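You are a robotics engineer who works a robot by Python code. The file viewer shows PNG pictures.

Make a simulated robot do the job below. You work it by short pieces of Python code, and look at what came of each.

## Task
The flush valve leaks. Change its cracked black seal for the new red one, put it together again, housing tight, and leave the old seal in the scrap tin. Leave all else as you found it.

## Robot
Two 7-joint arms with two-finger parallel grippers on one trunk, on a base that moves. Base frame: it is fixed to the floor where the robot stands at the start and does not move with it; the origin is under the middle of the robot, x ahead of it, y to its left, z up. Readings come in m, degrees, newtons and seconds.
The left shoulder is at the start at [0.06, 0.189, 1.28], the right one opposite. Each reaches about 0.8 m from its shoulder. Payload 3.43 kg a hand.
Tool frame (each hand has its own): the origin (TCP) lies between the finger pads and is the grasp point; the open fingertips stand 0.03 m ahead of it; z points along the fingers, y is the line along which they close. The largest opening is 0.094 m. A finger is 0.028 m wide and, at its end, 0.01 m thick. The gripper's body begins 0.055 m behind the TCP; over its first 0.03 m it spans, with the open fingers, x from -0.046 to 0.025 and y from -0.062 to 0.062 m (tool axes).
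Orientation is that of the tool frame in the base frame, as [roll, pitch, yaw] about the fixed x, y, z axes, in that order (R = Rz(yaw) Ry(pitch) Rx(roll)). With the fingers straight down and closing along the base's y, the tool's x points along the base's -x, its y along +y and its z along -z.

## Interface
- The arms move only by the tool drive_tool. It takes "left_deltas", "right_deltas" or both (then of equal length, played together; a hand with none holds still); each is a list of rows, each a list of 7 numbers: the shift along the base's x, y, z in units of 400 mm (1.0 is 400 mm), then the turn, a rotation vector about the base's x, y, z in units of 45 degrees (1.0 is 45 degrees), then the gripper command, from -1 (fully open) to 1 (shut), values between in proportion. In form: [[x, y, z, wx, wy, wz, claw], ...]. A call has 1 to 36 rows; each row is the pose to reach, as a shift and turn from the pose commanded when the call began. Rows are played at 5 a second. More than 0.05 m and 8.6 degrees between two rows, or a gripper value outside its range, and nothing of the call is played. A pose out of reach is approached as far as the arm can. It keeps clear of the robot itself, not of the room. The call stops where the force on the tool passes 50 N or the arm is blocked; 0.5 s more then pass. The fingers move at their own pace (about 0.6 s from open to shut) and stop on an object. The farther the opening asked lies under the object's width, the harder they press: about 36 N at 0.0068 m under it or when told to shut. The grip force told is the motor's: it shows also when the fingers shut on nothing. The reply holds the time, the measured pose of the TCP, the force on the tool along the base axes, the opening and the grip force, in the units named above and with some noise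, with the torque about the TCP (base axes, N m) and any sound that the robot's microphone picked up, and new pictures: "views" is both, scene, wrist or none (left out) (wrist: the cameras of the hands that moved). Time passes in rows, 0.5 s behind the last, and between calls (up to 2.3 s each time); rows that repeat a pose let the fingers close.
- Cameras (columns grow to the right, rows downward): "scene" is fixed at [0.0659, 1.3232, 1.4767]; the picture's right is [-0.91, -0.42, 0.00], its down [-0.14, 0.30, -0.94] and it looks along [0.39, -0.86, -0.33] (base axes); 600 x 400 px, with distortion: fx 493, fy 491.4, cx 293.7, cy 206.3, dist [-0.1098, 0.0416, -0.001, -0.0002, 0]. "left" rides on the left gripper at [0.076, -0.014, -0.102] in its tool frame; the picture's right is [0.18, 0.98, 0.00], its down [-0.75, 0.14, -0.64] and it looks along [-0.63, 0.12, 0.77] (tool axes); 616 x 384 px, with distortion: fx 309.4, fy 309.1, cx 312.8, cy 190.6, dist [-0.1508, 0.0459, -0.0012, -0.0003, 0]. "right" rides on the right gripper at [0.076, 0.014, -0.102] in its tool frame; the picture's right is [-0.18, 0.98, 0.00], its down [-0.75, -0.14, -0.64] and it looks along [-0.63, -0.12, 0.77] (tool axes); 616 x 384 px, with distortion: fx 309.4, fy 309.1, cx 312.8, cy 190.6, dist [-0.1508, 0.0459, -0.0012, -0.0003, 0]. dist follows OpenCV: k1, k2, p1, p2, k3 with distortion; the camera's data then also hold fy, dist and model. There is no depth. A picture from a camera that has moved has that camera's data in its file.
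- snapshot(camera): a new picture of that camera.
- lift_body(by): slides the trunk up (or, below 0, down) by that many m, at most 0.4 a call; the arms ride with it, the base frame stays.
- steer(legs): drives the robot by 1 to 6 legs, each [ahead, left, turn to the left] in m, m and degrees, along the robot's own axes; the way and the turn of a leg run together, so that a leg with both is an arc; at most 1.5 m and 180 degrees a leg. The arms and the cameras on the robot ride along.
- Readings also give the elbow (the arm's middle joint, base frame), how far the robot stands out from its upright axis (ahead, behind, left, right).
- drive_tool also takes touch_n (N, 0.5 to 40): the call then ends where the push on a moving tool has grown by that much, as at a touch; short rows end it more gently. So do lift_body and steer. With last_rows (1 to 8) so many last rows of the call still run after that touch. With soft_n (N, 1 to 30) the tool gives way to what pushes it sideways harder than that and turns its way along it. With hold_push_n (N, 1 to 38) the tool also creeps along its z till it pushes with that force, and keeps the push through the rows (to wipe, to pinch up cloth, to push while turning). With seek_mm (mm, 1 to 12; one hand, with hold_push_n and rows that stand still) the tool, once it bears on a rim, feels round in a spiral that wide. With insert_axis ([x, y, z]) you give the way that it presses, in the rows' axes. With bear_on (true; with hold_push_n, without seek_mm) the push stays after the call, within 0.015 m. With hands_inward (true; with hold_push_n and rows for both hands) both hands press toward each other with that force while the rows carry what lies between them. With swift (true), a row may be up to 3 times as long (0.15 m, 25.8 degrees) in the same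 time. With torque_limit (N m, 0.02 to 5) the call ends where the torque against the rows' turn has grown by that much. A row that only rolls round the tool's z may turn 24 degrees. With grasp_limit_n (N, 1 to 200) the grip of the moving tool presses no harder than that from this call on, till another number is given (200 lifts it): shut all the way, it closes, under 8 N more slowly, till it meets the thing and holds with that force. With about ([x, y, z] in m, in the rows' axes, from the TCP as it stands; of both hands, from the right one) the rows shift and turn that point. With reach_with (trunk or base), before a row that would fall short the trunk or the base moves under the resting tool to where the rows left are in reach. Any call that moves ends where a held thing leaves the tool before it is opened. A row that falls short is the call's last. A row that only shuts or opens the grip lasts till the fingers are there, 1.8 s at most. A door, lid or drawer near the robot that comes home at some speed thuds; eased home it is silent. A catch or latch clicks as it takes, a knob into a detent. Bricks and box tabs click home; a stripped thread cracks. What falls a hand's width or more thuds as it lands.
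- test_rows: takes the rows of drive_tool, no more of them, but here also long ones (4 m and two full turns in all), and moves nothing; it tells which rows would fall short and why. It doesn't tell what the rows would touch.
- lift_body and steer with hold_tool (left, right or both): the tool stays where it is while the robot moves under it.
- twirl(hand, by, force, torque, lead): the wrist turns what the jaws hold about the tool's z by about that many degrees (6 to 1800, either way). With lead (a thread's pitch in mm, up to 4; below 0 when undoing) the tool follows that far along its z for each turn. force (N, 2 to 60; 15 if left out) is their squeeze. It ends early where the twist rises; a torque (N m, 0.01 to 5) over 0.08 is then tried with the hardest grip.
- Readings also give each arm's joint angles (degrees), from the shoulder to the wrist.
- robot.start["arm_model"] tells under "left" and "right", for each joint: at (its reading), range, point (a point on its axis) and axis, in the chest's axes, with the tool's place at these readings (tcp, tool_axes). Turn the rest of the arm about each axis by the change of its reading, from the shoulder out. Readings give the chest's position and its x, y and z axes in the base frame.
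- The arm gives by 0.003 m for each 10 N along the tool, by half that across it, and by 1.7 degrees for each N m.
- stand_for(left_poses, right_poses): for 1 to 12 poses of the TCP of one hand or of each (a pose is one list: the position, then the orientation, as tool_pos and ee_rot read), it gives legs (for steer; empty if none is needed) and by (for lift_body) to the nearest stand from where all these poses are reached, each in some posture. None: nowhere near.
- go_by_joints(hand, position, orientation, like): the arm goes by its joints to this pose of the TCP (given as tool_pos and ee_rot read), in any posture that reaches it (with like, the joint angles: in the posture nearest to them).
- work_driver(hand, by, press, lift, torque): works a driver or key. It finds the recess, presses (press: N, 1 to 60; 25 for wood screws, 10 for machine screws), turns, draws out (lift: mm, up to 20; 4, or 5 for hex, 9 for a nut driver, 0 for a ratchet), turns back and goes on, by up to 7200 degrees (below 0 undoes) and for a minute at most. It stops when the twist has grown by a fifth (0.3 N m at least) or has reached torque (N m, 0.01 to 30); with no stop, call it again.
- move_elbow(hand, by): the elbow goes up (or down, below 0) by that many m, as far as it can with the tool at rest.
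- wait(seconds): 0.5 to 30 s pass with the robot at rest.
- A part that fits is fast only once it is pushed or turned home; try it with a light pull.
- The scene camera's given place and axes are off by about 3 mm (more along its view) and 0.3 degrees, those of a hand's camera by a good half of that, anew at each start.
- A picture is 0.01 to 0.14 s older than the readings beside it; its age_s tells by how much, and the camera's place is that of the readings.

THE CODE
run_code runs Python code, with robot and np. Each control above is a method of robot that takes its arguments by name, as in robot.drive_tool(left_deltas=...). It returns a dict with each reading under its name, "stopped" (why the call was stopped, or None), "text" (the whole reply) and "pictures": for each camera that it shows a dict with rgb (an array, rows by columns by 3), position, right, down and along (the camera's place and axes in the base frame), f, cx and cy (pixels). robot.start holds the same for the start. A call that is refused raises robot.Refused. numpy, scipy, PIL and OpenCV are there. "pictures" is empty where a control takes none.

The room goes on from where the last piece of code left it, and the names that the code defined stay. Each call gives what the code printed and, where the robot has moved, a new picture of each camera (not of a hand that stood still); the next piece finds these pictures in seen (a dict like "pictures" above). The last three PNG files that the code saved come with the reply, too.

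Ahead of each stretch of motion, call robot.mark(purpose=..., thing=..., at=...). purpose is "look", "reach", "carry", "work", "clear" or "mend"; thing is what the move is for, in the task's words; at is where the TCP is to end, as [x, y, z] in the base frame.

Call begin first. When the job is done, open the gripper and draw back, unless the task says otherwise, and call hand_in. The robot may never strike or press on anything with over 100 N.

Request:
begin()

```text
The code runs in /workdir/runs/start0.
time: 0.0
left_tool_pos: [0.38, 0.1658, 1.2415]
left_ee_rot: [-180.0, 0.0, 179.9]
left_wrist_force: [-0.5, 0.4, 0.9]
left_ft_torque: [0.01, 0.01, 0.01]
left_finger_gap: 0.0943
left_grip_force: 0.2
left_joint angles: [-4.3, 6.9, 4.3, 116.5, 0.0, 52.3, 4.3]
left_elbow: [0.1442, 0.1844, 1.5838]
right_tool_pos: [0.3082, -0.1668, 1.266]
right_ee_rot: [-180.0, 0.0, 180.0]
right_wrist_force: [0.3, -0.5, -0.2]
right_ft_torque: [-0.02, 0.01, 0.0]
right_finger_gap: 0.0938
right_grip_force: 0.1
right_joint angles: [-5.1, -5.8, 1.4, 129.5, 0.0, 55.0, 5.1]
right_elbow: [0.0676, -0.1872, 1.5965]
trunk travel left (down, up): [-0.852, 0.138]
robot x, y, heading: [-0.005, -0.0039, -0.1]
stands out: [0.425, 0.23, 0.259, 0.26]
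chest position: [-0.0003, -0.0006, 1.28]
chest axes: [[1.0, 0.0, -0.0007], [0.0, 1.0, 0.0], [0.0007, 0.0, 1.0]]
at 0 s; pictures: scene, right, left
```

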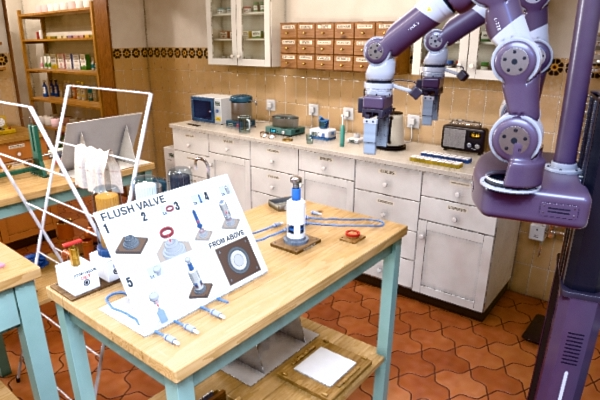

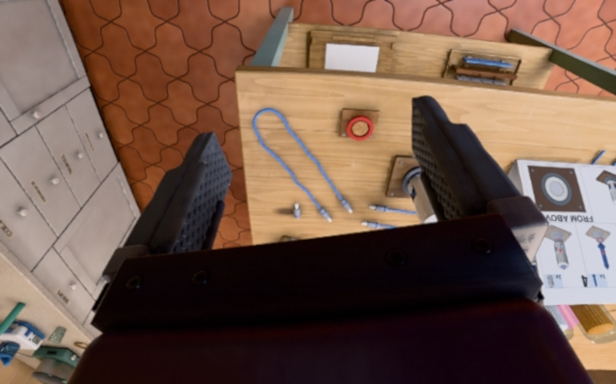

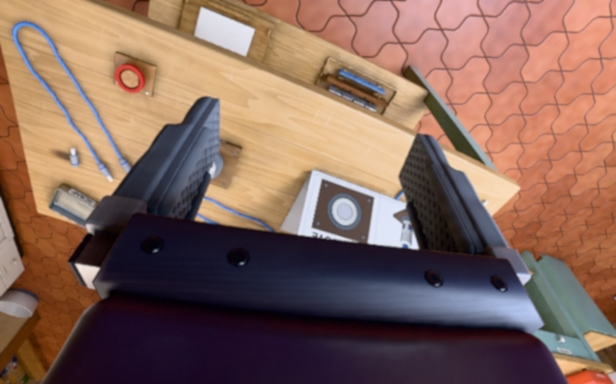

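```python
from PIL import Image
import cv2
print(robot.start.keys())
P=robot.start['pictures']
for k,v in P.items(): print(k,{a:b for a,b in v.items() if a!='rgb'})
def crop(img,x0,y0,x1,y1,s,name):
    Image.fromarray(np.asarray(img)[y0:y1,x0:x1]).resize((int((x1-x0)*s),int((y1-y0)*s)),Image.LANCZOS).save(name)
crop(P['scene']['rgb'],80,165,280,345,6,'a.png')
crop(P['scene']['rgb'],240,160,420,280,7,'b.png')
print(robot.start['arm_model'])
```

```text
dict_keys(['stopped', 'text', 'time', 'left_tool_pos', 'left_ee_rot', 'left_wrist_force', 'left_ft_torque', 'left_finger_gap', 'left_grip_force', 'left_joint angles', 'left_elbow', 'right_tool_pos', 'right_ee_rot', 'right_wrist_force', 'right_ft_torque', 'right_finger_gap', 'right_grip_force', 'right_joint angles', 'right_elbow', 'trunk travel left (down, up)', 'robot x, y, heading', 'stands out', 'chest position', 'chest axes', 'pictures', 'arm_model'])
scene {'position': array([0.0659, 1.3232, 1.4767]), 'right': array([-0.9088, -0.4173,  0.    ]), 'down': array([-0.1371,  0.2986, -0.9445]), 'along': array([ 0.3941, -0.8583, -0.3286]), 'f': 493.0, 'cx': 293.7, 'cy': 206.3, 'fy': 491.4, 'dist': array([-0.1098,  0.0416, -0.001 , -0.0002,  0.    ]), 'model': 'radial', 'age_s': 0.041}
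right {'position': array([ 0.232 , -0.1532,  1.369 ]), 'right': array([ 1.850e-01,  9.827e-01, -6.000e-04]), 'down': array([ 0.7532, -0.1414,  0.6424]), 'along': array([ 0.6312, -0.1193, -0.7663]), 'f': 309.4, 'cx': 312.8, 'cy': 190.6, 'fy': 309.1, 'dist': array([-0.1508,  0.0459, -0.0012, -0.0003,  0.    ]), 'model': 'radial', 'age_s': 0.025}
left {'position': array([0.3015, 0.1508, 1.3438]), 'right': array([-1.824e-01,  9.832e-01,  8.000e-04]), 'down': array([0.7548, 0.1395, 0.6409]), 'along': array([ 0.63  ,  0.1175, -0.7676]), 'f': 309.4, 'cx': 312.8, 'cy': 190.6, 'fy': 309.1, 'dist': array([-0.1508,  0.0459, -0.0012, -0.0003,  0.    ]), 'model': 'radial', 'age_s': 0.035}
{'left': {'at': [-4.26, 6.92, 4.33, 116.47, -0.01, 52.27, 4.26], 'range': [[-129.0, 129.0], [-18.0, 155.0], [-26.0, 95.0], [2.0, 147.0], [-164.0, 164.0], [-115.0, 55.0], [-172.0, 172.0]], 'point': [[0.0591, 0.1889, -0.0996], [0.0591, 0.1889, 0.0004], [0.078, 0.1874, 0.1581], [0.1427, 0.1826, 0.307], [0.2322, 0.176, 0.2816], [0.3773, 0.1651, 0.1691], [0.3774, 0.1651, 0.0991]], 'axis': [[-0.0007, 0.0, 1.0], [0.0743, 0.9972, 0.0], [0.0743, 0.9972, 0.0], [0.0743, 0.9972, 0.0], [-0.7892, 0.0588, 0.6113], [0.0743, 0.9972, 0.0001], [-0.0008, -0.0001, 1.0]], 'slides': [False, False, False, False, False, False, False], 'tcp': [0.3775, 0.1652, -0.0359], 'tool_axes': [[-1.0, 0.0, -0.0008], [0.0, 1.0, 0.0001], [0.0008, 0.0001, -1.0]]}, 'right': {'at': [-5.07, -5.81, 1.36, 129.45, 0.0, 55.0, 5.07], 'range': [[-129.0, 129.0], [-18.0, 155.0], [-26.0, 95.0], [2.0, 147.0], [-164.0, 164.0], [-115.0, 55.0], [-172.0, 172.0]], 'point': [[0.0591, -0.1888, -0.0996], [0.0591, -0.1888, 0.0004], [0.0429, -0.1902, 0.1584], [0.065, -0.1883, 0.3194], [0.1554, -0.1802, 0.2982], [0.3056, -0.1669, 0.1928], [0.3056, -0.1669, 0.1228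]], 'axis': [[0.0007, 0.0, -1.0], [-0.0883, 0.9961, -0.0001], [-0.0883, 0.9961, -0.0001], [-0.0883, 0.9961, -0.0001], [0.8164, 0.0724, -0.573], [-0.0884, 0.9961, -0.0001], [0.0007, -0.0001, -1.0]], 'slides': [False, False, False, False, False, False, False], 'tcp': [0.3057, -0.1669, -0.0122], 'tool_axes': [[-1.0, 0.0, -0.0007], [0.0, 1.0, -0.0001], [0.0007, -0.0001, -1.0]]}}
at 0 s; pictures: a.png, b.png
```

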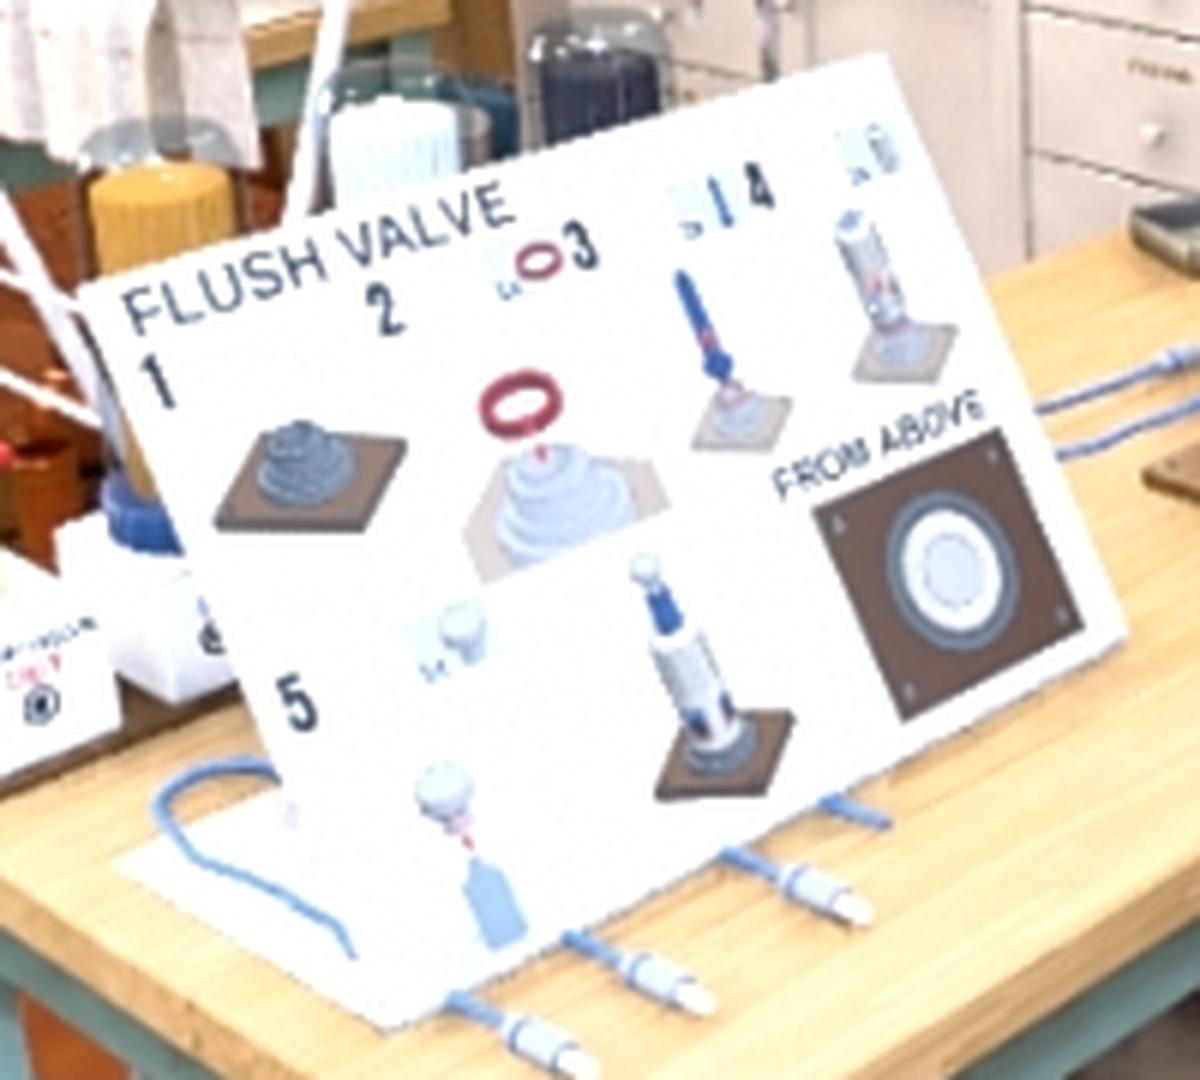

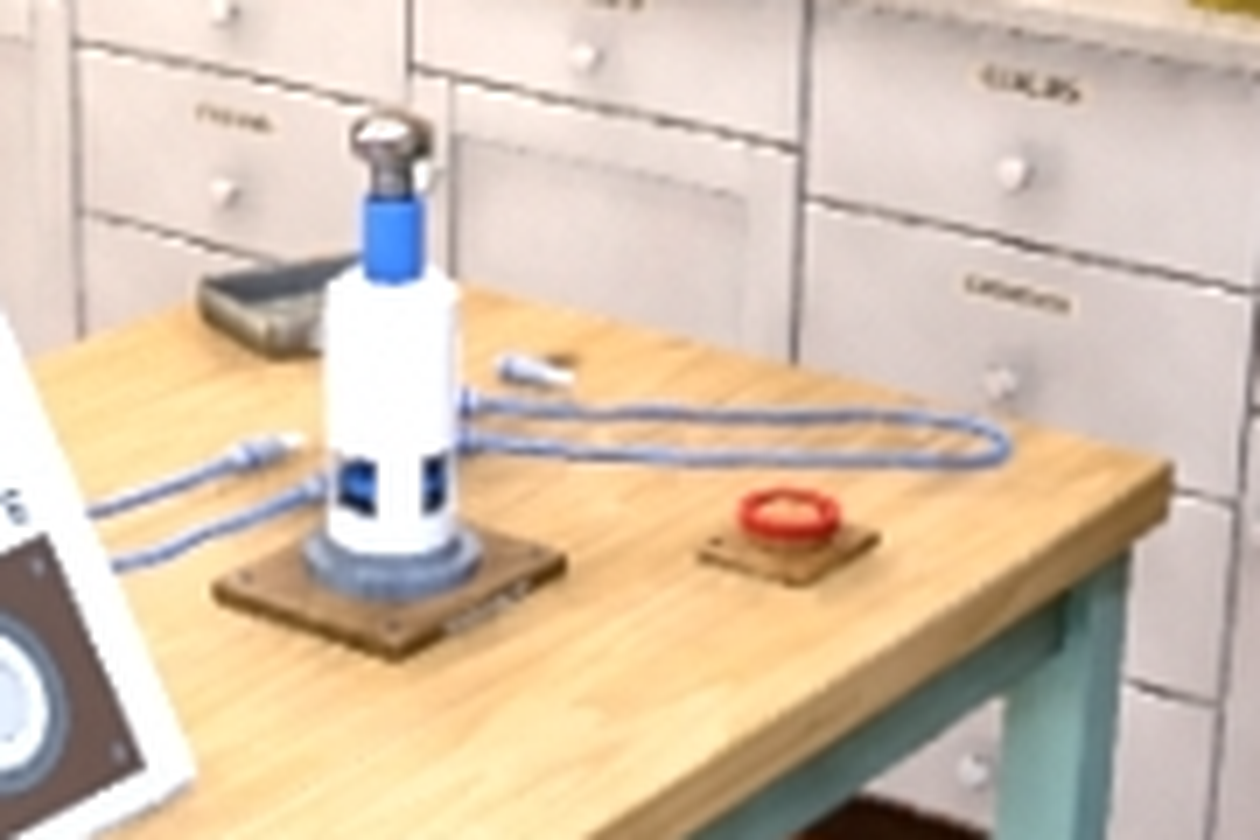

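```python
def ray(c,u,v):
    K=np.array([[c['f'],0,c['cx']],[0,c.get('fy',c['f']),c['cy']],[0,0,1]])
    p=cv2.undistortPointsIter(np.array([[[u,v]]],float),K,np.array(c['dist'],float),None,None,(3,100,1e-10))[0,0]
    d=p[0]*np.array(c['right'])+p[1]*np.array(c['down'])+np.array(c['along'])
    return np.array(c['position'],float),d/np.linalg.norm(d)
def proj(c,X):
    X=np.atleast_2d(X)-c['position']
    q=np.stack([X@c['right'],X@c['down'],X@c['along']],1)
    K=np.array([[c['f'],0,c['cx']],[0,c.get('fy',c['f']),c['cy']],[0,0,1]])
    return cv2.projectPoints(q,np.zeros(3),np.zeros(3),K,np.array(c['dist'],float))[0][:,0]
def onz(c,u,v,z):
    o,d=ray(c,u,v); return o+d*(z-o[2])/d[2]
def tri(*obs):
    A=np.zeros((3,3));b=np.zeros(3);R=[]
    for c,u,v in obs:
        o,d=ray(c,u,v);M=np.eye(3)-np.outer(d,d);A+=M;b+=M@o;R.append((o,M))
    X=np.linalg.solve(A,b)
    return X.round(4),[round(float(np.linalg.norm(M@(X-o))),4) for o,M in R]
S0,L0,R0=P['scene'],P['left'],P['right']
crop(R0['rgb'],230,60,460,260,5,'a.png')
crop(L0['rgb'],0,0,300,260,4,'b.png')
crop(R0['rgb'],480,130,616,340,5,'c.png')
print('seal',tri((S0,352.8,233.3),(L0,129,77),(R0,360,128)))
print('table corner',tri((S0,407,226),(R0,236,69)))
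```

```text
seal (array([ 0.5152, -0.1179,  0.8616]), [0.0011, 0.002, 0.0026])
table corner (array([ 0.3757, -0.315 ,  0.8394]), [0.0002, 0.0002])
at 0 s; pictures: a.png, b.png, c.png
```

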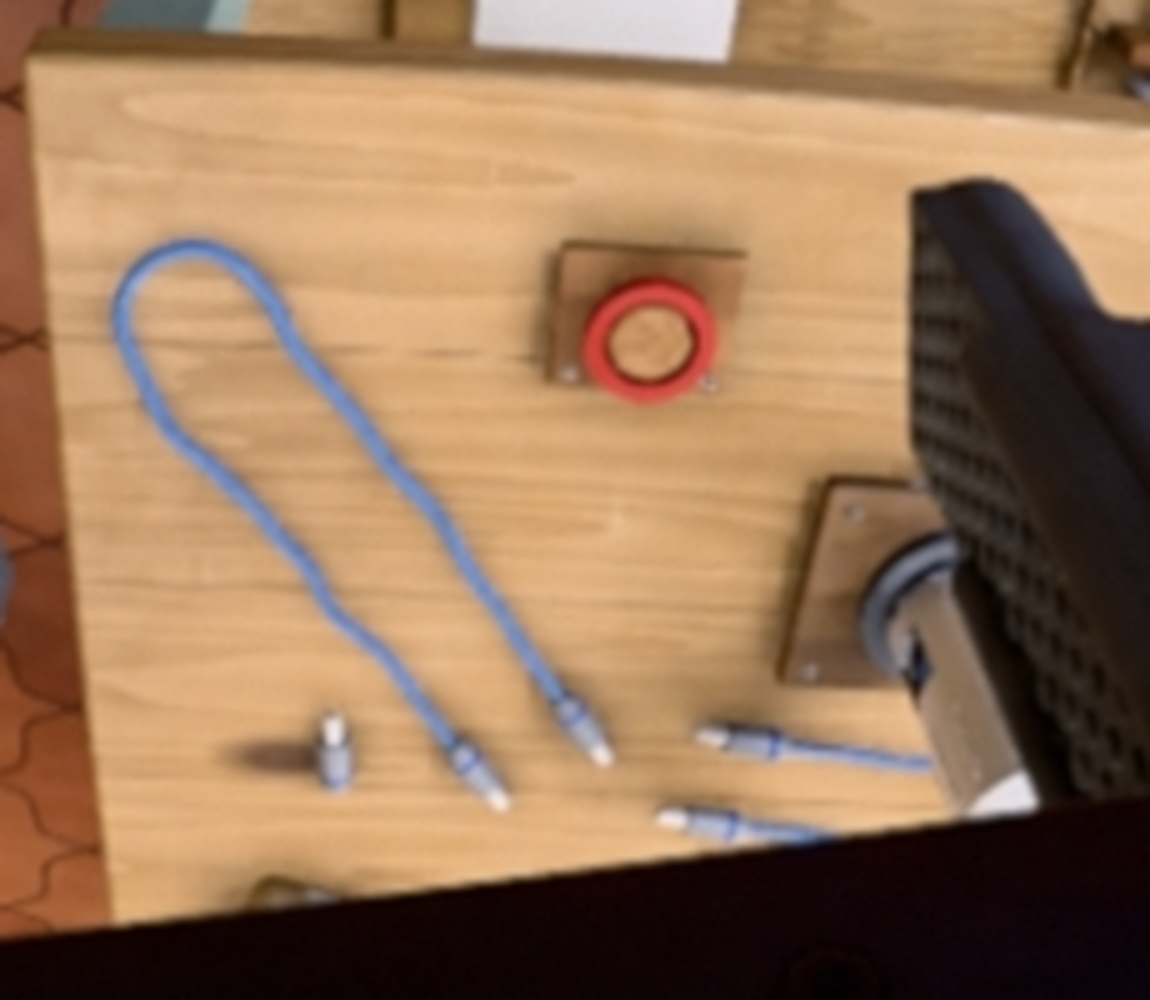

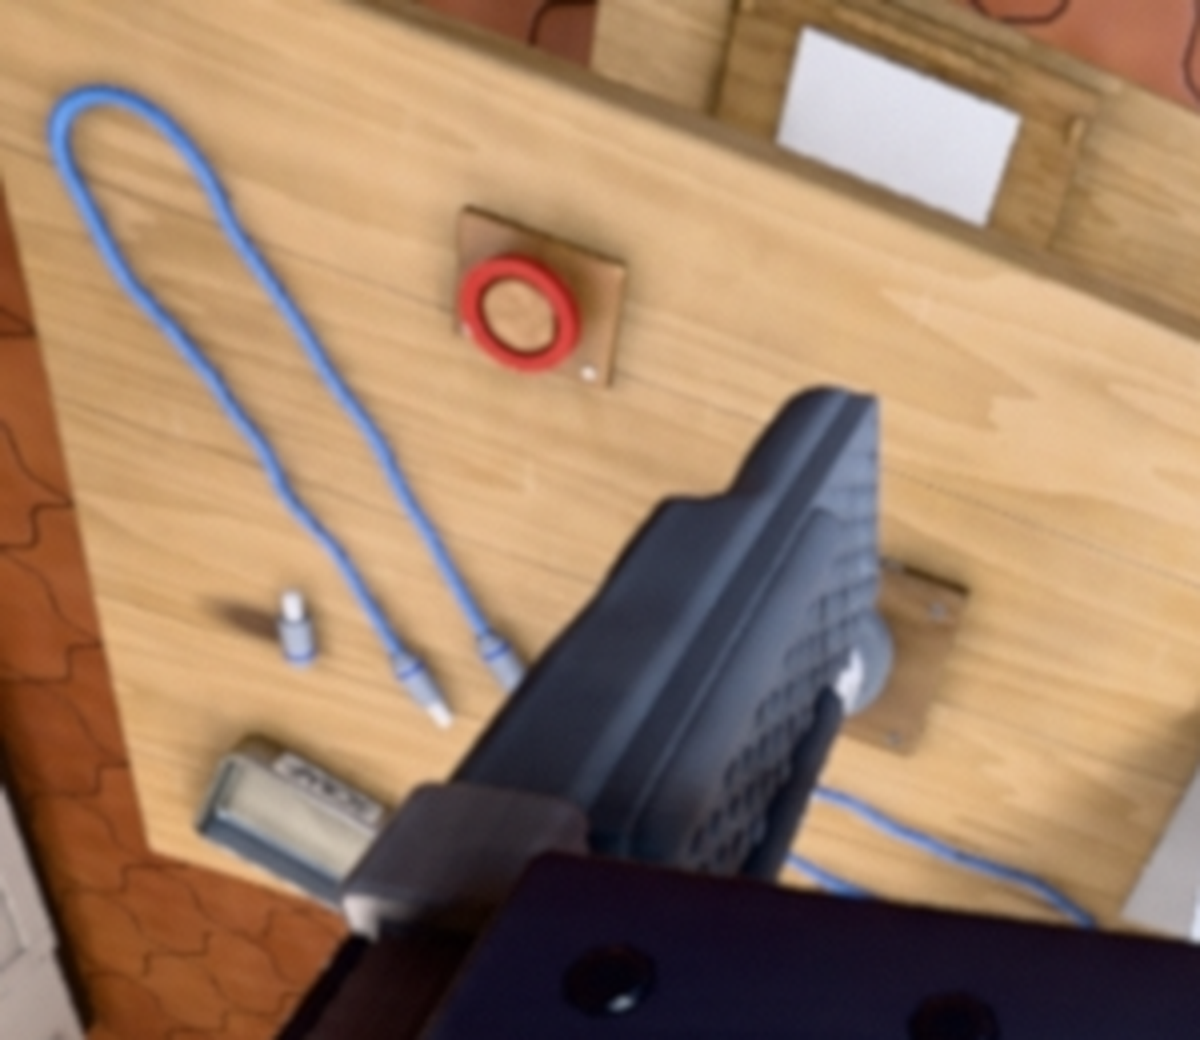

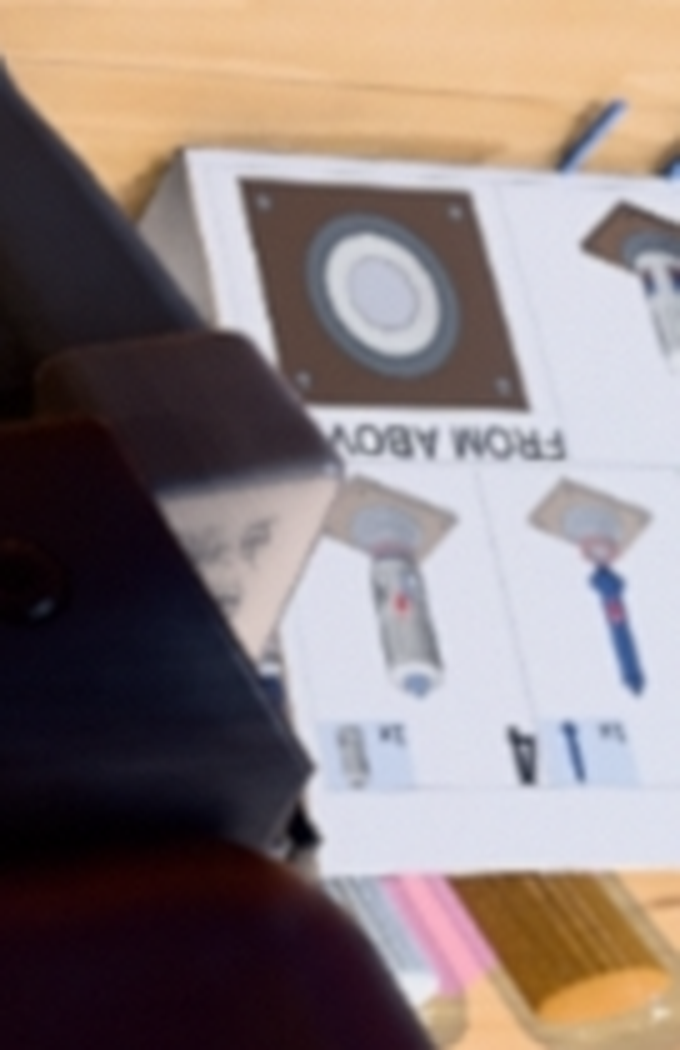

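```python
np.set_printoptions(suppress=True,precision=4,linewidth=160)
print('plate near-right',tri((S0,320.9,239.3),(R0,396,156)))
print('plate near-left',tri((S0,296.4,252),(L0,242,148)))
print('plate far-left',tri((S0,270.7,244.3),(L0,228,188.7)))
print('far-right',onz(R0,386,196.6,0.85))
print('tin',onz(L0,50,206,0.865),onz(L0,58,190,0.865),onz(L0,85,225,0.865),onz(S0,268.6,201,0.865),onz(S0,279,206,0.865),onz(S0,290,196.5,.865))
print('far corner',onz(L0,37.5,212,0.84),onz(S0,303,200,0.84))
print('table corners',onz(S0,178,374,0.84),onz(S0,48,290,0.84))
print('plug',onz(L0,73,152,.845),onz(L0,75,165,.845),onz(R0,297,205,.845),onz(R0,297,217,.845))
print('cable ends',onz(R0,331,221,.845),onz(R0,352,212,.845),onz(R0,370,207,.845),onz(R0,362,223,.845),onz(R0,268,109,.845))
print('card',onz(S0,268,271,.84),onz(S0,144,336,.84),onz(R0,517,160,.84),onz(L0,313,170,.84),onz(L0,280,229,.84))
```

```text
plate near-right (array([ 0.6002, -0.0517,  0.8508]), [0.0, 0.0])
plate near-left (array([0.6281, 0.0768, 0.8526]), [0.0013, 0.0013])
plate far-left (array([0.7311, 0.0514, 0.8512]), [0.0014, 0.0014])
far-right [ 0.7072 -0.0758  0.85  ]
tin [ 0.8535 -0.372   0.865 ] [ 0.7963 -0.3315  0.865 ] [ 0.9033 -0.3008  0.865 ] [ 0.9148 -0.291   0.865 ] [ 0.8515 -0.2545  0.865 ] [ 0.863  -0.3773  0.865 ]
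far corner [ 0.9122 -0.4439  0.84  ] [ 0.8278 -0.427   0.84  ]
table corners [0.612  0.6891 0.84  ] [1.1426 0.5614 0.84  ]
plug [ 0.6994 -0.2775  0.845 ] [ 0.7337 -0.2836  0.845 ] [ 0.6995 -0.2785  0.845 ] [ 0.7375 -0.287   0.845 ]
cable ends [ 0.766  -0.2093  0.845 ] [ 0.7453 -0.1562  0.845 ] [ 0.7372 -0.1132  0.845 ] [ 0.7872 -0.136   0.845 ] [ 0.457  -0.2792  0.845 ]
card [0.6608 0.2036 0.84  ] [0.7634 0.6138 0.84  ] [0.6648 0.2206 0.84  ] [0.6618 0.2185 0.84  ] [0.8463 0.173  0.84  ]
at 0 s; pictures: none, as the robot has not moved
```

```python
def onaxis(c,u,v,xy):
    o,d=ray(c,u,v); t=((np.array(xy)-o[:2])@d[:2])/(d[:2]@d[:2]); X=o+t*d
    return X
C=np.array([0.666,0.0])
for n,(u,v) in dict(knobtop=(391,122),knobmid=(391,140),knobL=(351,140),knobR=(432,140),neck=(393,170),neckL=(372,180),neckR=(416,180),bluetop=(394,197),blueL=(364,230),blueR=(424,230),housetop=(393,275),hL=(327,400),hR=(458,400),hbot=(393,530),baseL=(304,555),baseR=(483,555)).items():
    print(n,onaxis(S0,240+u/7-.43,160+v/7-.43,C))
acc=[robot.snapshot(camera='scene')['pictures']['scene'] for i in range(8)]
print([a['position'] for a in acc[:2]])
m=np.mean([a['rgb'].astype(float) for a in acc],0).astype(np.uint8)
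crop(m,265,165,335,260,12,'a.png')
crop(m,90,170,275,340,6,'b.png')
```

```text
knobtop [0.6674 0.0006 1.0664]
knobmid [0.6674 0.0006 1.0582]
knobL [0.6832 0.0081 1.0582]
knobR [ 0.6509 -0.0066  1.0582]
neck [0.6665 0.0002 1.0444]
neckL [0.6749 0.0041 1.0398]
neckR [ 0.6573 -0.0039  1.0399]
bluetop [0.6661 0.0001 1.032 ]
blueL [0.6781 0.0056 1.0168]
blueR [ 0.654  -0.0053  1.0168]
housetop [0.6665 0.0002 0.9957]
hL [0.6931 0.013  0.9366]
hR [ 0.6396 -0.0113  0.9367]
hbot [0.6663 0.0002 0.8731]
baseL [0.7028 0.018  0.8611]
baseR [ 0.6285 -0.0158  0.8612]
[array([0.0659, 1.3232, 1.4767]), array([0.0659, 1.3232, 1.4767])]
at 0 s; pictures: a.png, b.png
```

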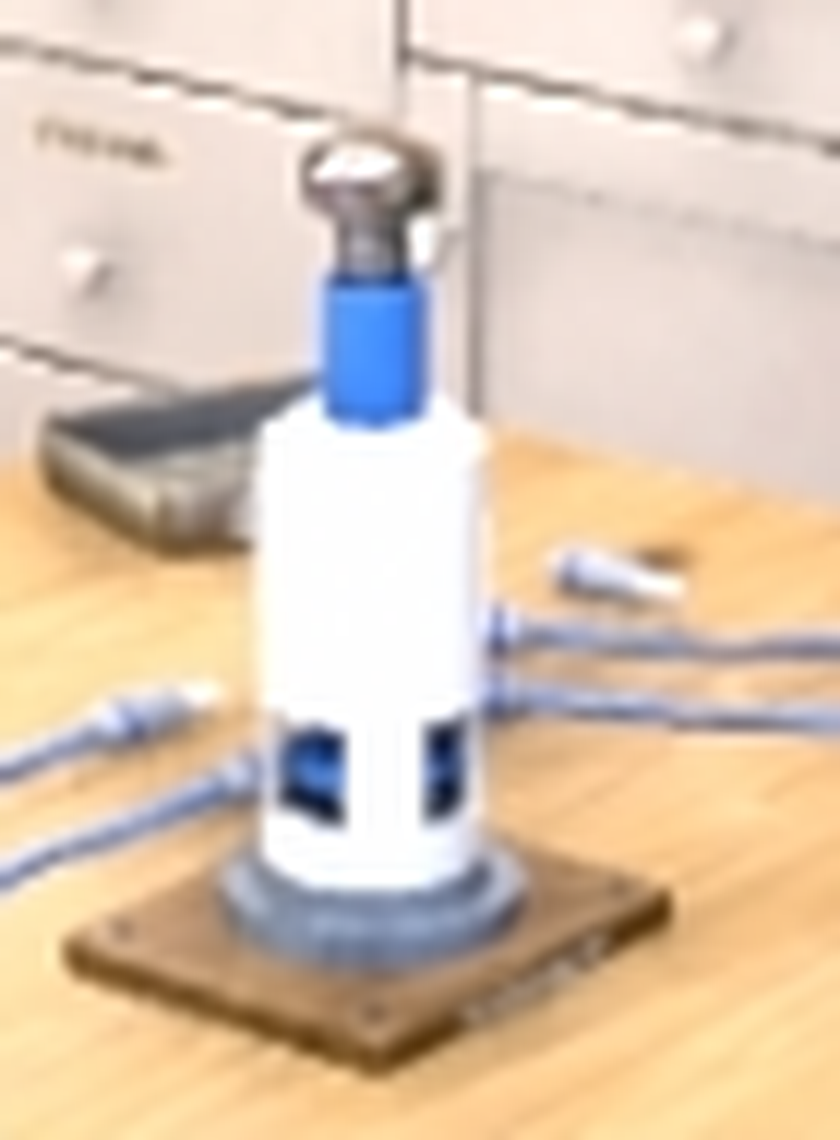

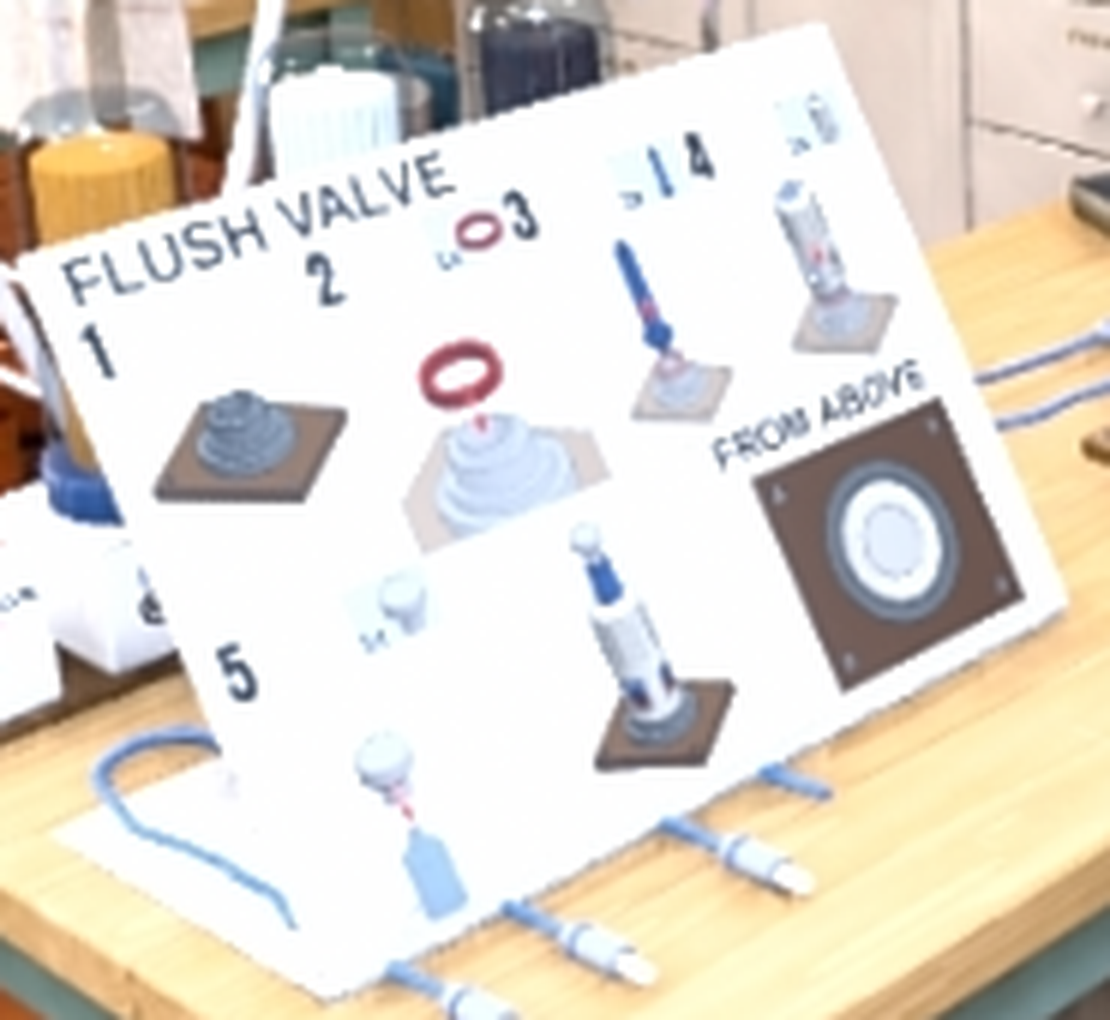

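```python
from scipy.spatial.transform import Rotation as Rot
print('leg foot',onz(R0,281,8,0),onz(R0,292,9,0))
print('shelf corner',tri((S0,385,356),(R0,290,23)))
print('leg top scene',onz(S0,401,240,.80),onz(S0,390,246,.80))
for z in (0.25,0.3,0.35): print(z,onz(R0,290,23,z),onz(R0,545,47,z),onz(S0,385,356,z))
print('chest box', onaxis(S0,540,222,(0.0,0.2)),onaxis(S0,475,205,(0.12,0.15)))
print('card top',tri((S0,227.5,174),(R0,546,304)), onaxis(S0,93,213,(0.87,0.58)))
D=[180,0,180]
def pose(p,rpy=D): return list(p)+list(rpy)
try:
    print(robot.stand_for(left_poses=[pose([.666,0,1.2]),pose([.666,0,.98]),pose([.58,.22,.88])],right_poses=[pose([.666,0,.9]),pose([.515,-.118,.88])]))
    print(robot.stand_for(left_poses=[pose([.666,0,1.2]),pose([.666,0,.98]),pose([.58,.22,.88])],right_poses=[pose([.666,0,.9]),pose([.515,-.118,.88]),pose([.855,-.31,.89])]))
except Exception as e: print(e)
```

```text
leg foot [ 0.3994 -0.3148  0.    ] [ 0.4117 -0.2725  0.    ]
shelf corner (array([ 0.4077, -0.2607,  0.3127]), [0.0024, 0.0024])
leg top scene [ 0.3849 -0.2732  0.8   ] [ 0.4073 -0.206   0.8   ]
0.25 [ 0.4207 -0.2669  0.25  ] [0.6366 0.6367 0.25  ] [ 0.4235 -0.3457  0.25  ]
0.3 [ 0.4123 -0.2618  0.3   ] [0.6186 0.6014 0.3   ] [ 0.4089 -0.2777  0.3   ]
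0.35 [ 0.4039 -0.2567  0.35  ] [0.6005 0.5661 0.35  ] [ 0.3944 -0.2097  0.35  ]
chest box [-0.0152  0.2011  1.0967] [0.1297 0.1505 1.0998]
card top (array([0.7971, 0.1801, 1.1069]), [0.0009, 0.0009]) [0.8852 0.5972 1.1123]
{'stopped': None, 'text': 'legs: [[0.225, 0.0, 0.0]]\nby: 0.0', 'legs': [[0.225, 0.0, 0.0]], 'by': 0.0, 'pictures': {}}
{'stopped': None, 'text': 'legs: [[0.45, 0.0, 0.0]]\nby: 0.1', 'legs': [[0.45, 0.0, 0.0]], 'by': 0.1, 'pictures': {}}
at 0 s; pictures: scene
```

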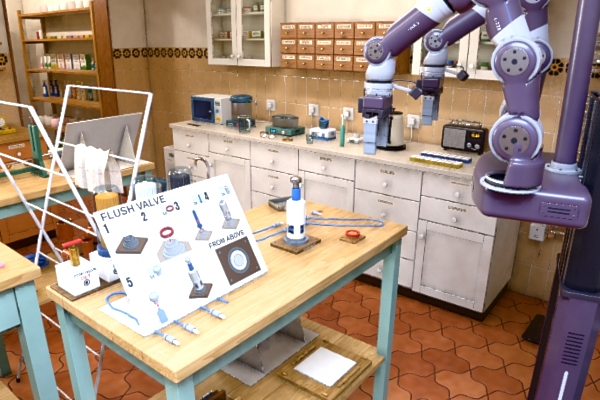

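```python
from scipy.optimize import least_squares
AM=robot.start['arm_model']
def fk(hand,q,pts=False):
    m=AM[hand];R=np.eye(3);t=np.zeros(3);PP=[]
    for i in range(7):
        a=np.array(m['axis'][i]);a=a/np.linalg.norm(a);p=np.array(m['point'][i])
        PP.append(R@p+t)
        Ri=Rot.from_rotvec(a*np.radians(q[i]-m['at'][i])).as_matrix()
        t=R@(p-Ri@p)+t;R=R@Ri
    X=R@np.array(m['tcp'])+t;RR=R@np.array(m['tool_axes']).T
    return (X,RR,np.array(PP)) if pts else (X,RR)
def ik(hand,p,Rw,base,q0=None):
    bx,by,h,cz=base
    Rb=Rot.from_euler('z',h,degrees=True).as_matrix()
    pl=Rb.T@(np.array(p)-[bx,by,cz]);Rl=Rb.T@Rw
    rg=np.array(AM[hand]['range'])
    q0=np.array([0,60,20,60,0,20,0.]) if q0 is None else np.clip(q0,rg[:,0]+1.1,rg[:,1]-1.1)
    def f(q):
        X,R=fk(hand,q)
        return np.r_[(X-pl)*1000,Rot.from_matrix(R@Rl.T).as_rotvec()*200,(q-q0)*1e-3]
    s=least_squares(f,q0,bounds=(rg[:,0]+1,rg[:,1]-1),max_nfev=60)
    return s.x.round(0),round(float(np.linalg.norm(s.fun[:6])),1)
def Rd(yaw=0,tilt=0,az=None):
    # fingers down, turned by yaw about z; leaned so that fingers point toward azimuth az
    R=Rot.from_euler('z',yaw,degrees=True)*Rot.from_euler('xyz',[180,0,180],degrees=True)
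    if tilt:
        a=np.radians(yaw if az is None else az)
        R=Rot.from_rotvec(np.radians(tilt)*np.array([np.sin(a),-np.cos(a),0]))*R
    return R.as_matrix()
for base in [(0.16,-0.04,-13,1.28),(0.16,-0.04,-13,1.18),(0.17,-0.03,-13,1.13)]:
    print(base)
    for hand,p,R in [('left',[.666,0,1.22],Rd(-13)),('left',[.666,0,1.07],Rd(-13)),('left',[.666,0,.98],Rd(-13)),('left',[.58,.22,.87],Rd(0)),('right',[.666,0,.90],Rd(13)),('right',[.666,0,1.2],Rd(13)),('right',[.515,-.118,.88],Rd(13)),('right',[.855,-.31,.885],Rd(-8,30)),('right',[.855,-.31,.885],Rd(-8,45))]:
        print('  ',hand,p,*ik(hand,p,R,base))
```

```text
(0.16, -0.04, -13, 1.28)
   left [0.666, 0, 1.22] [ -5.  34. -12. 103.   0.  54.   5.] 5.4
   left [0.666, 0, 1.07] [-5. 33. 23. 88.  0. 36.  5.] 0.0
   left [0.666, 0, 0.98] [-5. 45. 27. 82.  0. 27.  5.] 0.0
   left [0.58, 0.22, 0.87] [ 29.  52.  39.  86.  -0.   3. -15.] 0.0
   right [0.666, 0, 0.9] [-39.  86.   6.  39.   0.  50.  13.] 0.0
   right [0.666, 0, 1.2] [-39.  50. -12.  80.   0.  54.  13.] 33.8
   right [0.515, -0.118, 0.88] [-32.  52.  36.  83.   0.   9.   6.] 0.0
   right [0.855, -0.31, 0.885] [ -7. 111. -12.  20.  -2.  28.   4.] 22.7
   right [0.855, -0.31, 0.885] [ -7. 115. -12.  20.  -8.  13.   9.] 0.2
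(0.16, -0.04, -13, 1.18)
   left [0.666, 0, 1.22] [ -5.  21. -12. 105.   0.  54.   5.] 46.4
   left [0.666, 0, 1.07] [-5. 28. 10. 93.  0. 49.  5.] 0.0
   left [0.666, 0, 0.98] [-5. 32. 23. 87.  0. 38.  5.] 0.0
   left [0.58, 0.22, 0.87] [ 29.  34.  35. 100.  -0.  10. -16.] 0.0
   right [0.666, 0, 0.9] [-39.  68.  10.  50.   0.  53.  13.] 0.0
   right [0.666, 0, 1.2] [-39.  39. -12.  83.   0.  54.  13.] 65.0
   right [0.515, -0.118, 0.88] [-32.  36.  33.  96.   0.  16.   6.] 0.0
   right [0.855, -0.31, 0.885] [-7. 97. -8. 23. -2. 38.  3.] 0.0
   right [0.855, -0.31, 0.885] [ -7.  74.  21.  34. -16.   6.  18.] 0.0
(0.17, -0.03, -13, 1.13)
   left [0.666, 0, 1.22] [ -7.  15. -12. 106.   0.  54.   7.] 67.5
   left [0.666, 0, 1.07] [ -7.  33. -12. 104.   0.  54.   7.] 3.9
   left [0.666, 0, 0.98] [-7. 26. 20. 90.  0. 43.  7.] 0.0
   left [0.58, 0.22, 0.87] [ 27.  25.  33. 108.  -0.  14. -14.] 0.0
   right [0.666, 0, 0.9] [-38.  58.  12.  58.   0.  53.  12.] 0.0
   right [0.666, 0, 1.2] [-38.  32. -12.  86.   0.  54.  12.] 79.3
   right [0.515, -0.118, 0.88] [-31.  27.  31. 103.   0.  20.   5.] 0.0
   right [0.855, -0.31, 0.885] [-6. 77.  4. 37. -1. 32.  2.] 0.0
   right [0.855, -0.31, 0.885] [ -6.  63.  23.  45. -11.   4.  12.] 0.0
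at 0 s; pictures: none, as the robot has not moved
```

```python
from scipy.spatial.transform import Slerp
from scipy.interpolate import PchipInterpolator
last=dict(robot.start)
def upd(r):
    global last
    for k,v in r.items():
        if k not in('pictures',): last[k]=v
    return r
def cur(h): return np.array(last[h+'_tool_pos'],float),Rot.from_euler('xyz',last[h+'_ee_rot'],degrees=True).as_matrix()
def g(w): return float(np.clip(1-w/0.047,-1,1))
GR={'left':-1.0,'right':-1.0}
def path(h,wps,n=None,v=0.2,w=38,start=None,hold=0):
    # wps: list of (pos,R or None,grip or None); smooth path through them
    p0,R0_=cur(h) if start is None else start
    Ps=[p0];Vs=[np.zeros(3)];Gs=[GR[h]];Rs=[R0_]
    for p,R,gg in wps:
        Ps.append(Ps[-1] if p is None else np.array(p,float));Rs.append(Rs[-1] if R is None else R);Gs.append(Gs[-1] if gg is None else gg)
    T=[0]
    for i in range(1,len(Ps)):
        T.append(T[-1]+max(np.linalg.norm(Ps[i]-Ps[i-1])/v,np.degrees(Rot.from_matrix(Rs[i]@Rs[i-1].T).magnitude())/w,0.1))
    T=np.array(T);fp=PchipInterpolator(T,np.array(Ps));sl=Slerp(T,Rot.from_matrix(np.array(Rs)))
    N=n or max(2,int(np.ceil(T[-1]*5*1.1)))
    while True:
        u=np.arange(1,N+1)/N; a=min(0.3,2.5/N)
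        s=np.where(u<a,u*u/(2*a),np.where(u>1-a,1-a-(1-u)**2/(2*a),u-a/2))/(1-a)
        t=np.clip(s*T[-1],0,T[-1]);pp=fp(t);rr=sl(t)
        dp=np.linalg.norm(np.diff(np.vstack([p0,pp]),axis=0),axis=1).max()
        al=Rot.concatenate([Rot.from_matrix(R0_),rr]);dr=np.degrees((al[1:]*al[:-1].inv()).magnitude()).max()
        if (dp<0.049 and dr<8.5) or n: break
        N+=1
    rv=(rr*Rot.from_matrix(R0_).inv()).as_rotvec(degrees=True)
    rows=np.c_[(pp-p0)/0.4,rv/45,np.interp(t,T,Gs)].tolist()
    return rows+[rows[-1]]*hold
def rep(r,hs=('left','right')):
    print('t',r.get('time'),'stopped:',r.get('stopped'))
    for h in hs:
        if h+'_tool_pos' in r: print(' ',h,r[h+'_tool_pos'],r[h+'_ee_rot'],'F',r[h+'_wrist_force'],'T',r[h+'_ft_torque'],'gap',r[h+'_finger_gap'],'gf',r[h+'_grip_force'],'q',r[h+'_joint angles'])
    known=('left_','right_','time','trunk','robot x','stands','chest')
    ex=[l for l in r['text'].split('\n') if not l.startswith(known)]
    print('  chest',r.get('chest position'),ex)
def drive(L=None,R=None,**kw):
    a={}
    if L is not None: a['left_deltas']=L
    if R is not None: a['right_deltas']=R
    r=upd(robot.drive_tool(**a,**kw))
    if L is not None: GR['left']=L[-1][6]
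    if R is not None: GR['right']=R[-1][6]
    rep(r,[h for h,x in(('left',L),('right',R)) if x is not None]);return r
rows=path('left',[([0.45,0.15,1.22],Rd(-90),None)])
print(len(rows),robot.test_rows(left_deltas=rows)['text'])
robot.mark(purpose='reach',thing='flush valve knob',at=[0.45,0.15,1.22])
r=drive(L=rows)
```

```text
14 every row is in reach
t 3.9 stopped: None
  left [0.4468, 0.149, 1.2215] [179.9, -0.2, 90.1] F [0.3, 0.4, -0.2] T [0.0, -0.03, 0.03] gap 0.0943 gf 0.0 q [-5.9, 19.5, 4.7, 102.1, -0.3, 53.6, -83.8]
  chest [0.0, -0.0007, 1.28] ["left joints allow a turn about the tool's z of: [80.0, -250.0]"]
at 4 s; pictures: scene, left
```

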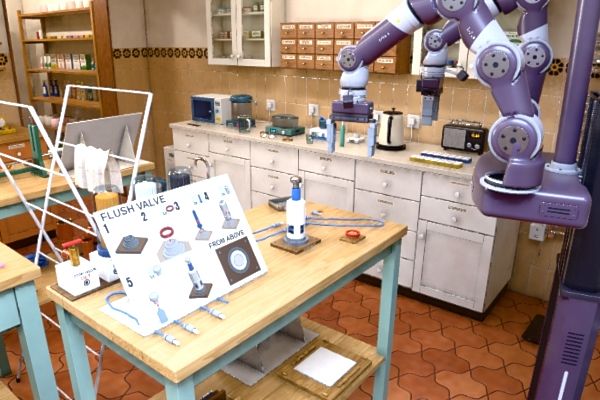

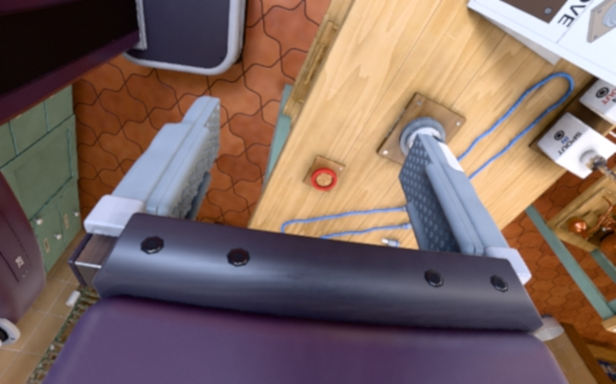

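```python
L1=seen['left']
print(L1['position'],L1['right'],L1['down'],L1['along'])
for z in (0.15,0.2,0.25,0.3): print(z,onz(L1,246,2,z),onz(L1,241,50,z),onz(L1,212,74,z),onz(L1,140,65,z))
for i in range(3):
    r=robot.snapshot(camera='left'); print(r['text'][:200].replace('\n',' | '),r['pictures']['left']['position'])
crop(L1['rgb'],290,70,490,220,6,'a.png')
```

```text
[0.4334 0.2255 1.3234] [0.9825 0.1863 0.0012] [ 0.1426 -0.7561  0.6386] [ 0.1198 -0.6273 -0.7695]
0.15 [0.2371 0.047  0.15  ] [ 0.2315 -0.1197  0.15  ] [ 0.1251 -0.2287  0.15  ] [-0.1605 -0.2335  0.15  ]
0.2 [0.2455 0.0546 0.2   ] [ 0.2401 -0.105   0.2   ] [ 0.1383 -0.2094  0.2   ] [-0.1352 -0.2139  0.2   ]
0.25 [0.2539 0.0622 0.25  ] [ 0.2487 -0.0902  0.25  ] [ 0.1514 -0.19    0.25  ] [-0.1099 -0.1944  0.25  ]
0.3 [0.2622 0.0698 0.3   ] [ 0.2573 -0.0755  0.3   ] [ 0.1645 -0.1707  0.3   ] [-0.0846 -0.1748  0.3   ]
taken [0.4334 0.2255 1.3234]
taken [0.4334 0.2255 1.3234]
taken [0.4334 0.2255 1.3234]
at 4 s; pictures: a.png
```

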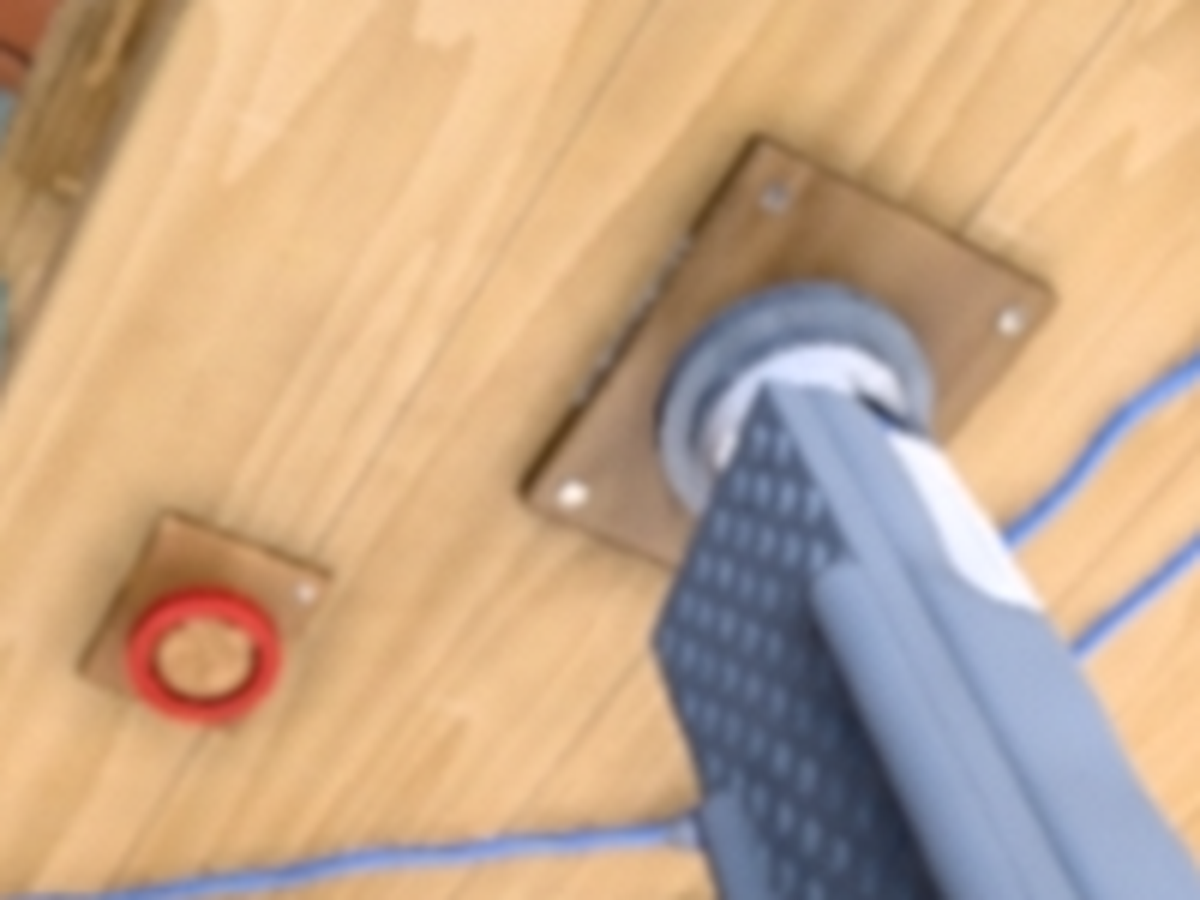

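```python
robot.mark(purpose='reach',thing='flush valve',at=[0.67,0.08,1.22])
r=upd(robot.steer(legs=[[0.198,0.058,-13]]));rep(r);print(r['robot x, y, heading'])
```

```text
t 6.0 stopped: None
  left [0.6786, 0.0777, 1.2201] [-179.9, -0.1, 76.9] F [1.0, 0.0, 0.2] T [-0.02, -0.01, -0.01] gap 0.0943 gf 0.1 q [-5.9, 19.8, 4.7, 101.9, -0.1, 53.7, -83.9]
  right [0.4692, -0.1975, 1.2668] [-180.0, -0.1, 166.9] F [0.7, 0.0, -0.3] T [0.0, 0.01, -0.02] gap 0.0938 gf 0.0 q [-5.0, -5.7, 1.4, 129.4, 0.0, 55.1, 5.0]
  chest [0.2077, 0.0347, 1.2785] []
[0.2045, 0.0354, -12.9]
at 6 s; pictures: scene, right, left
```

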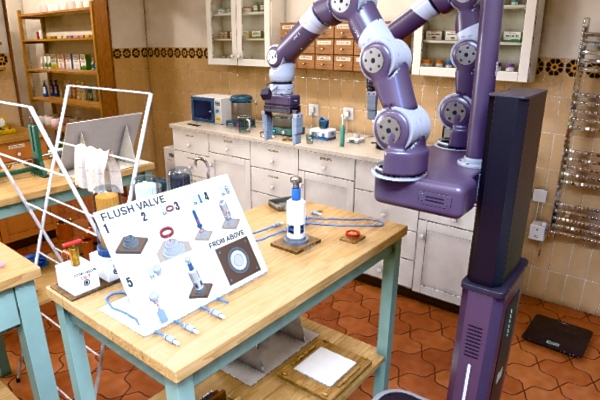

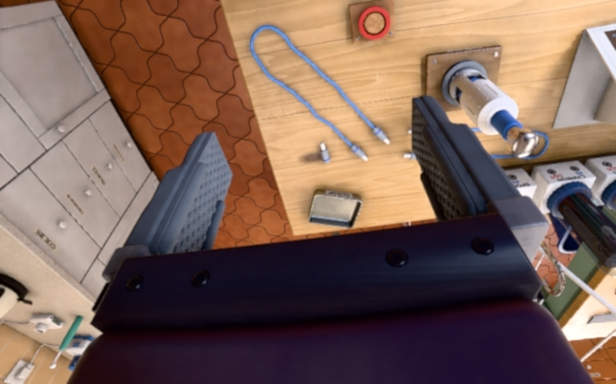

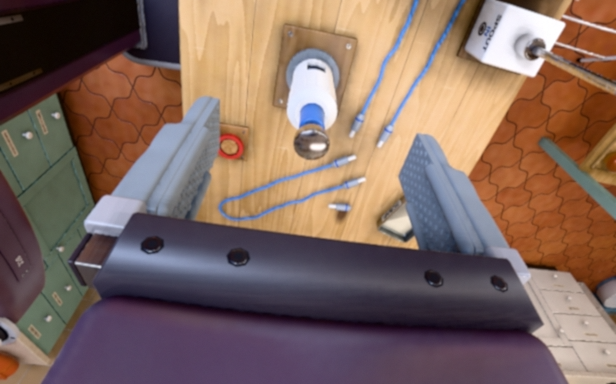

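```python
def avg(cam,n=6):
    a=[robot.snapshot(camera=cam)['pictures'][cam] for i in range(n)]
    c=dict(a[-1]);c['rgb']=np.mean([x['rgb'].astype(float) for x in a],0).round().astype(np.uint8);return c
L2=avg('left');R2=avg('right');S2=avg('scene')
crop(L2['rgb'],265,15,365,170,7,'a.png')
crop(R2['rgb'],415,35,560,170,8,'b.png')
crop(R2['rgb'],295,180,375,240,10,'c.png')
```

```text
at 6 s; pictures: a.png, b.png, c.png
```

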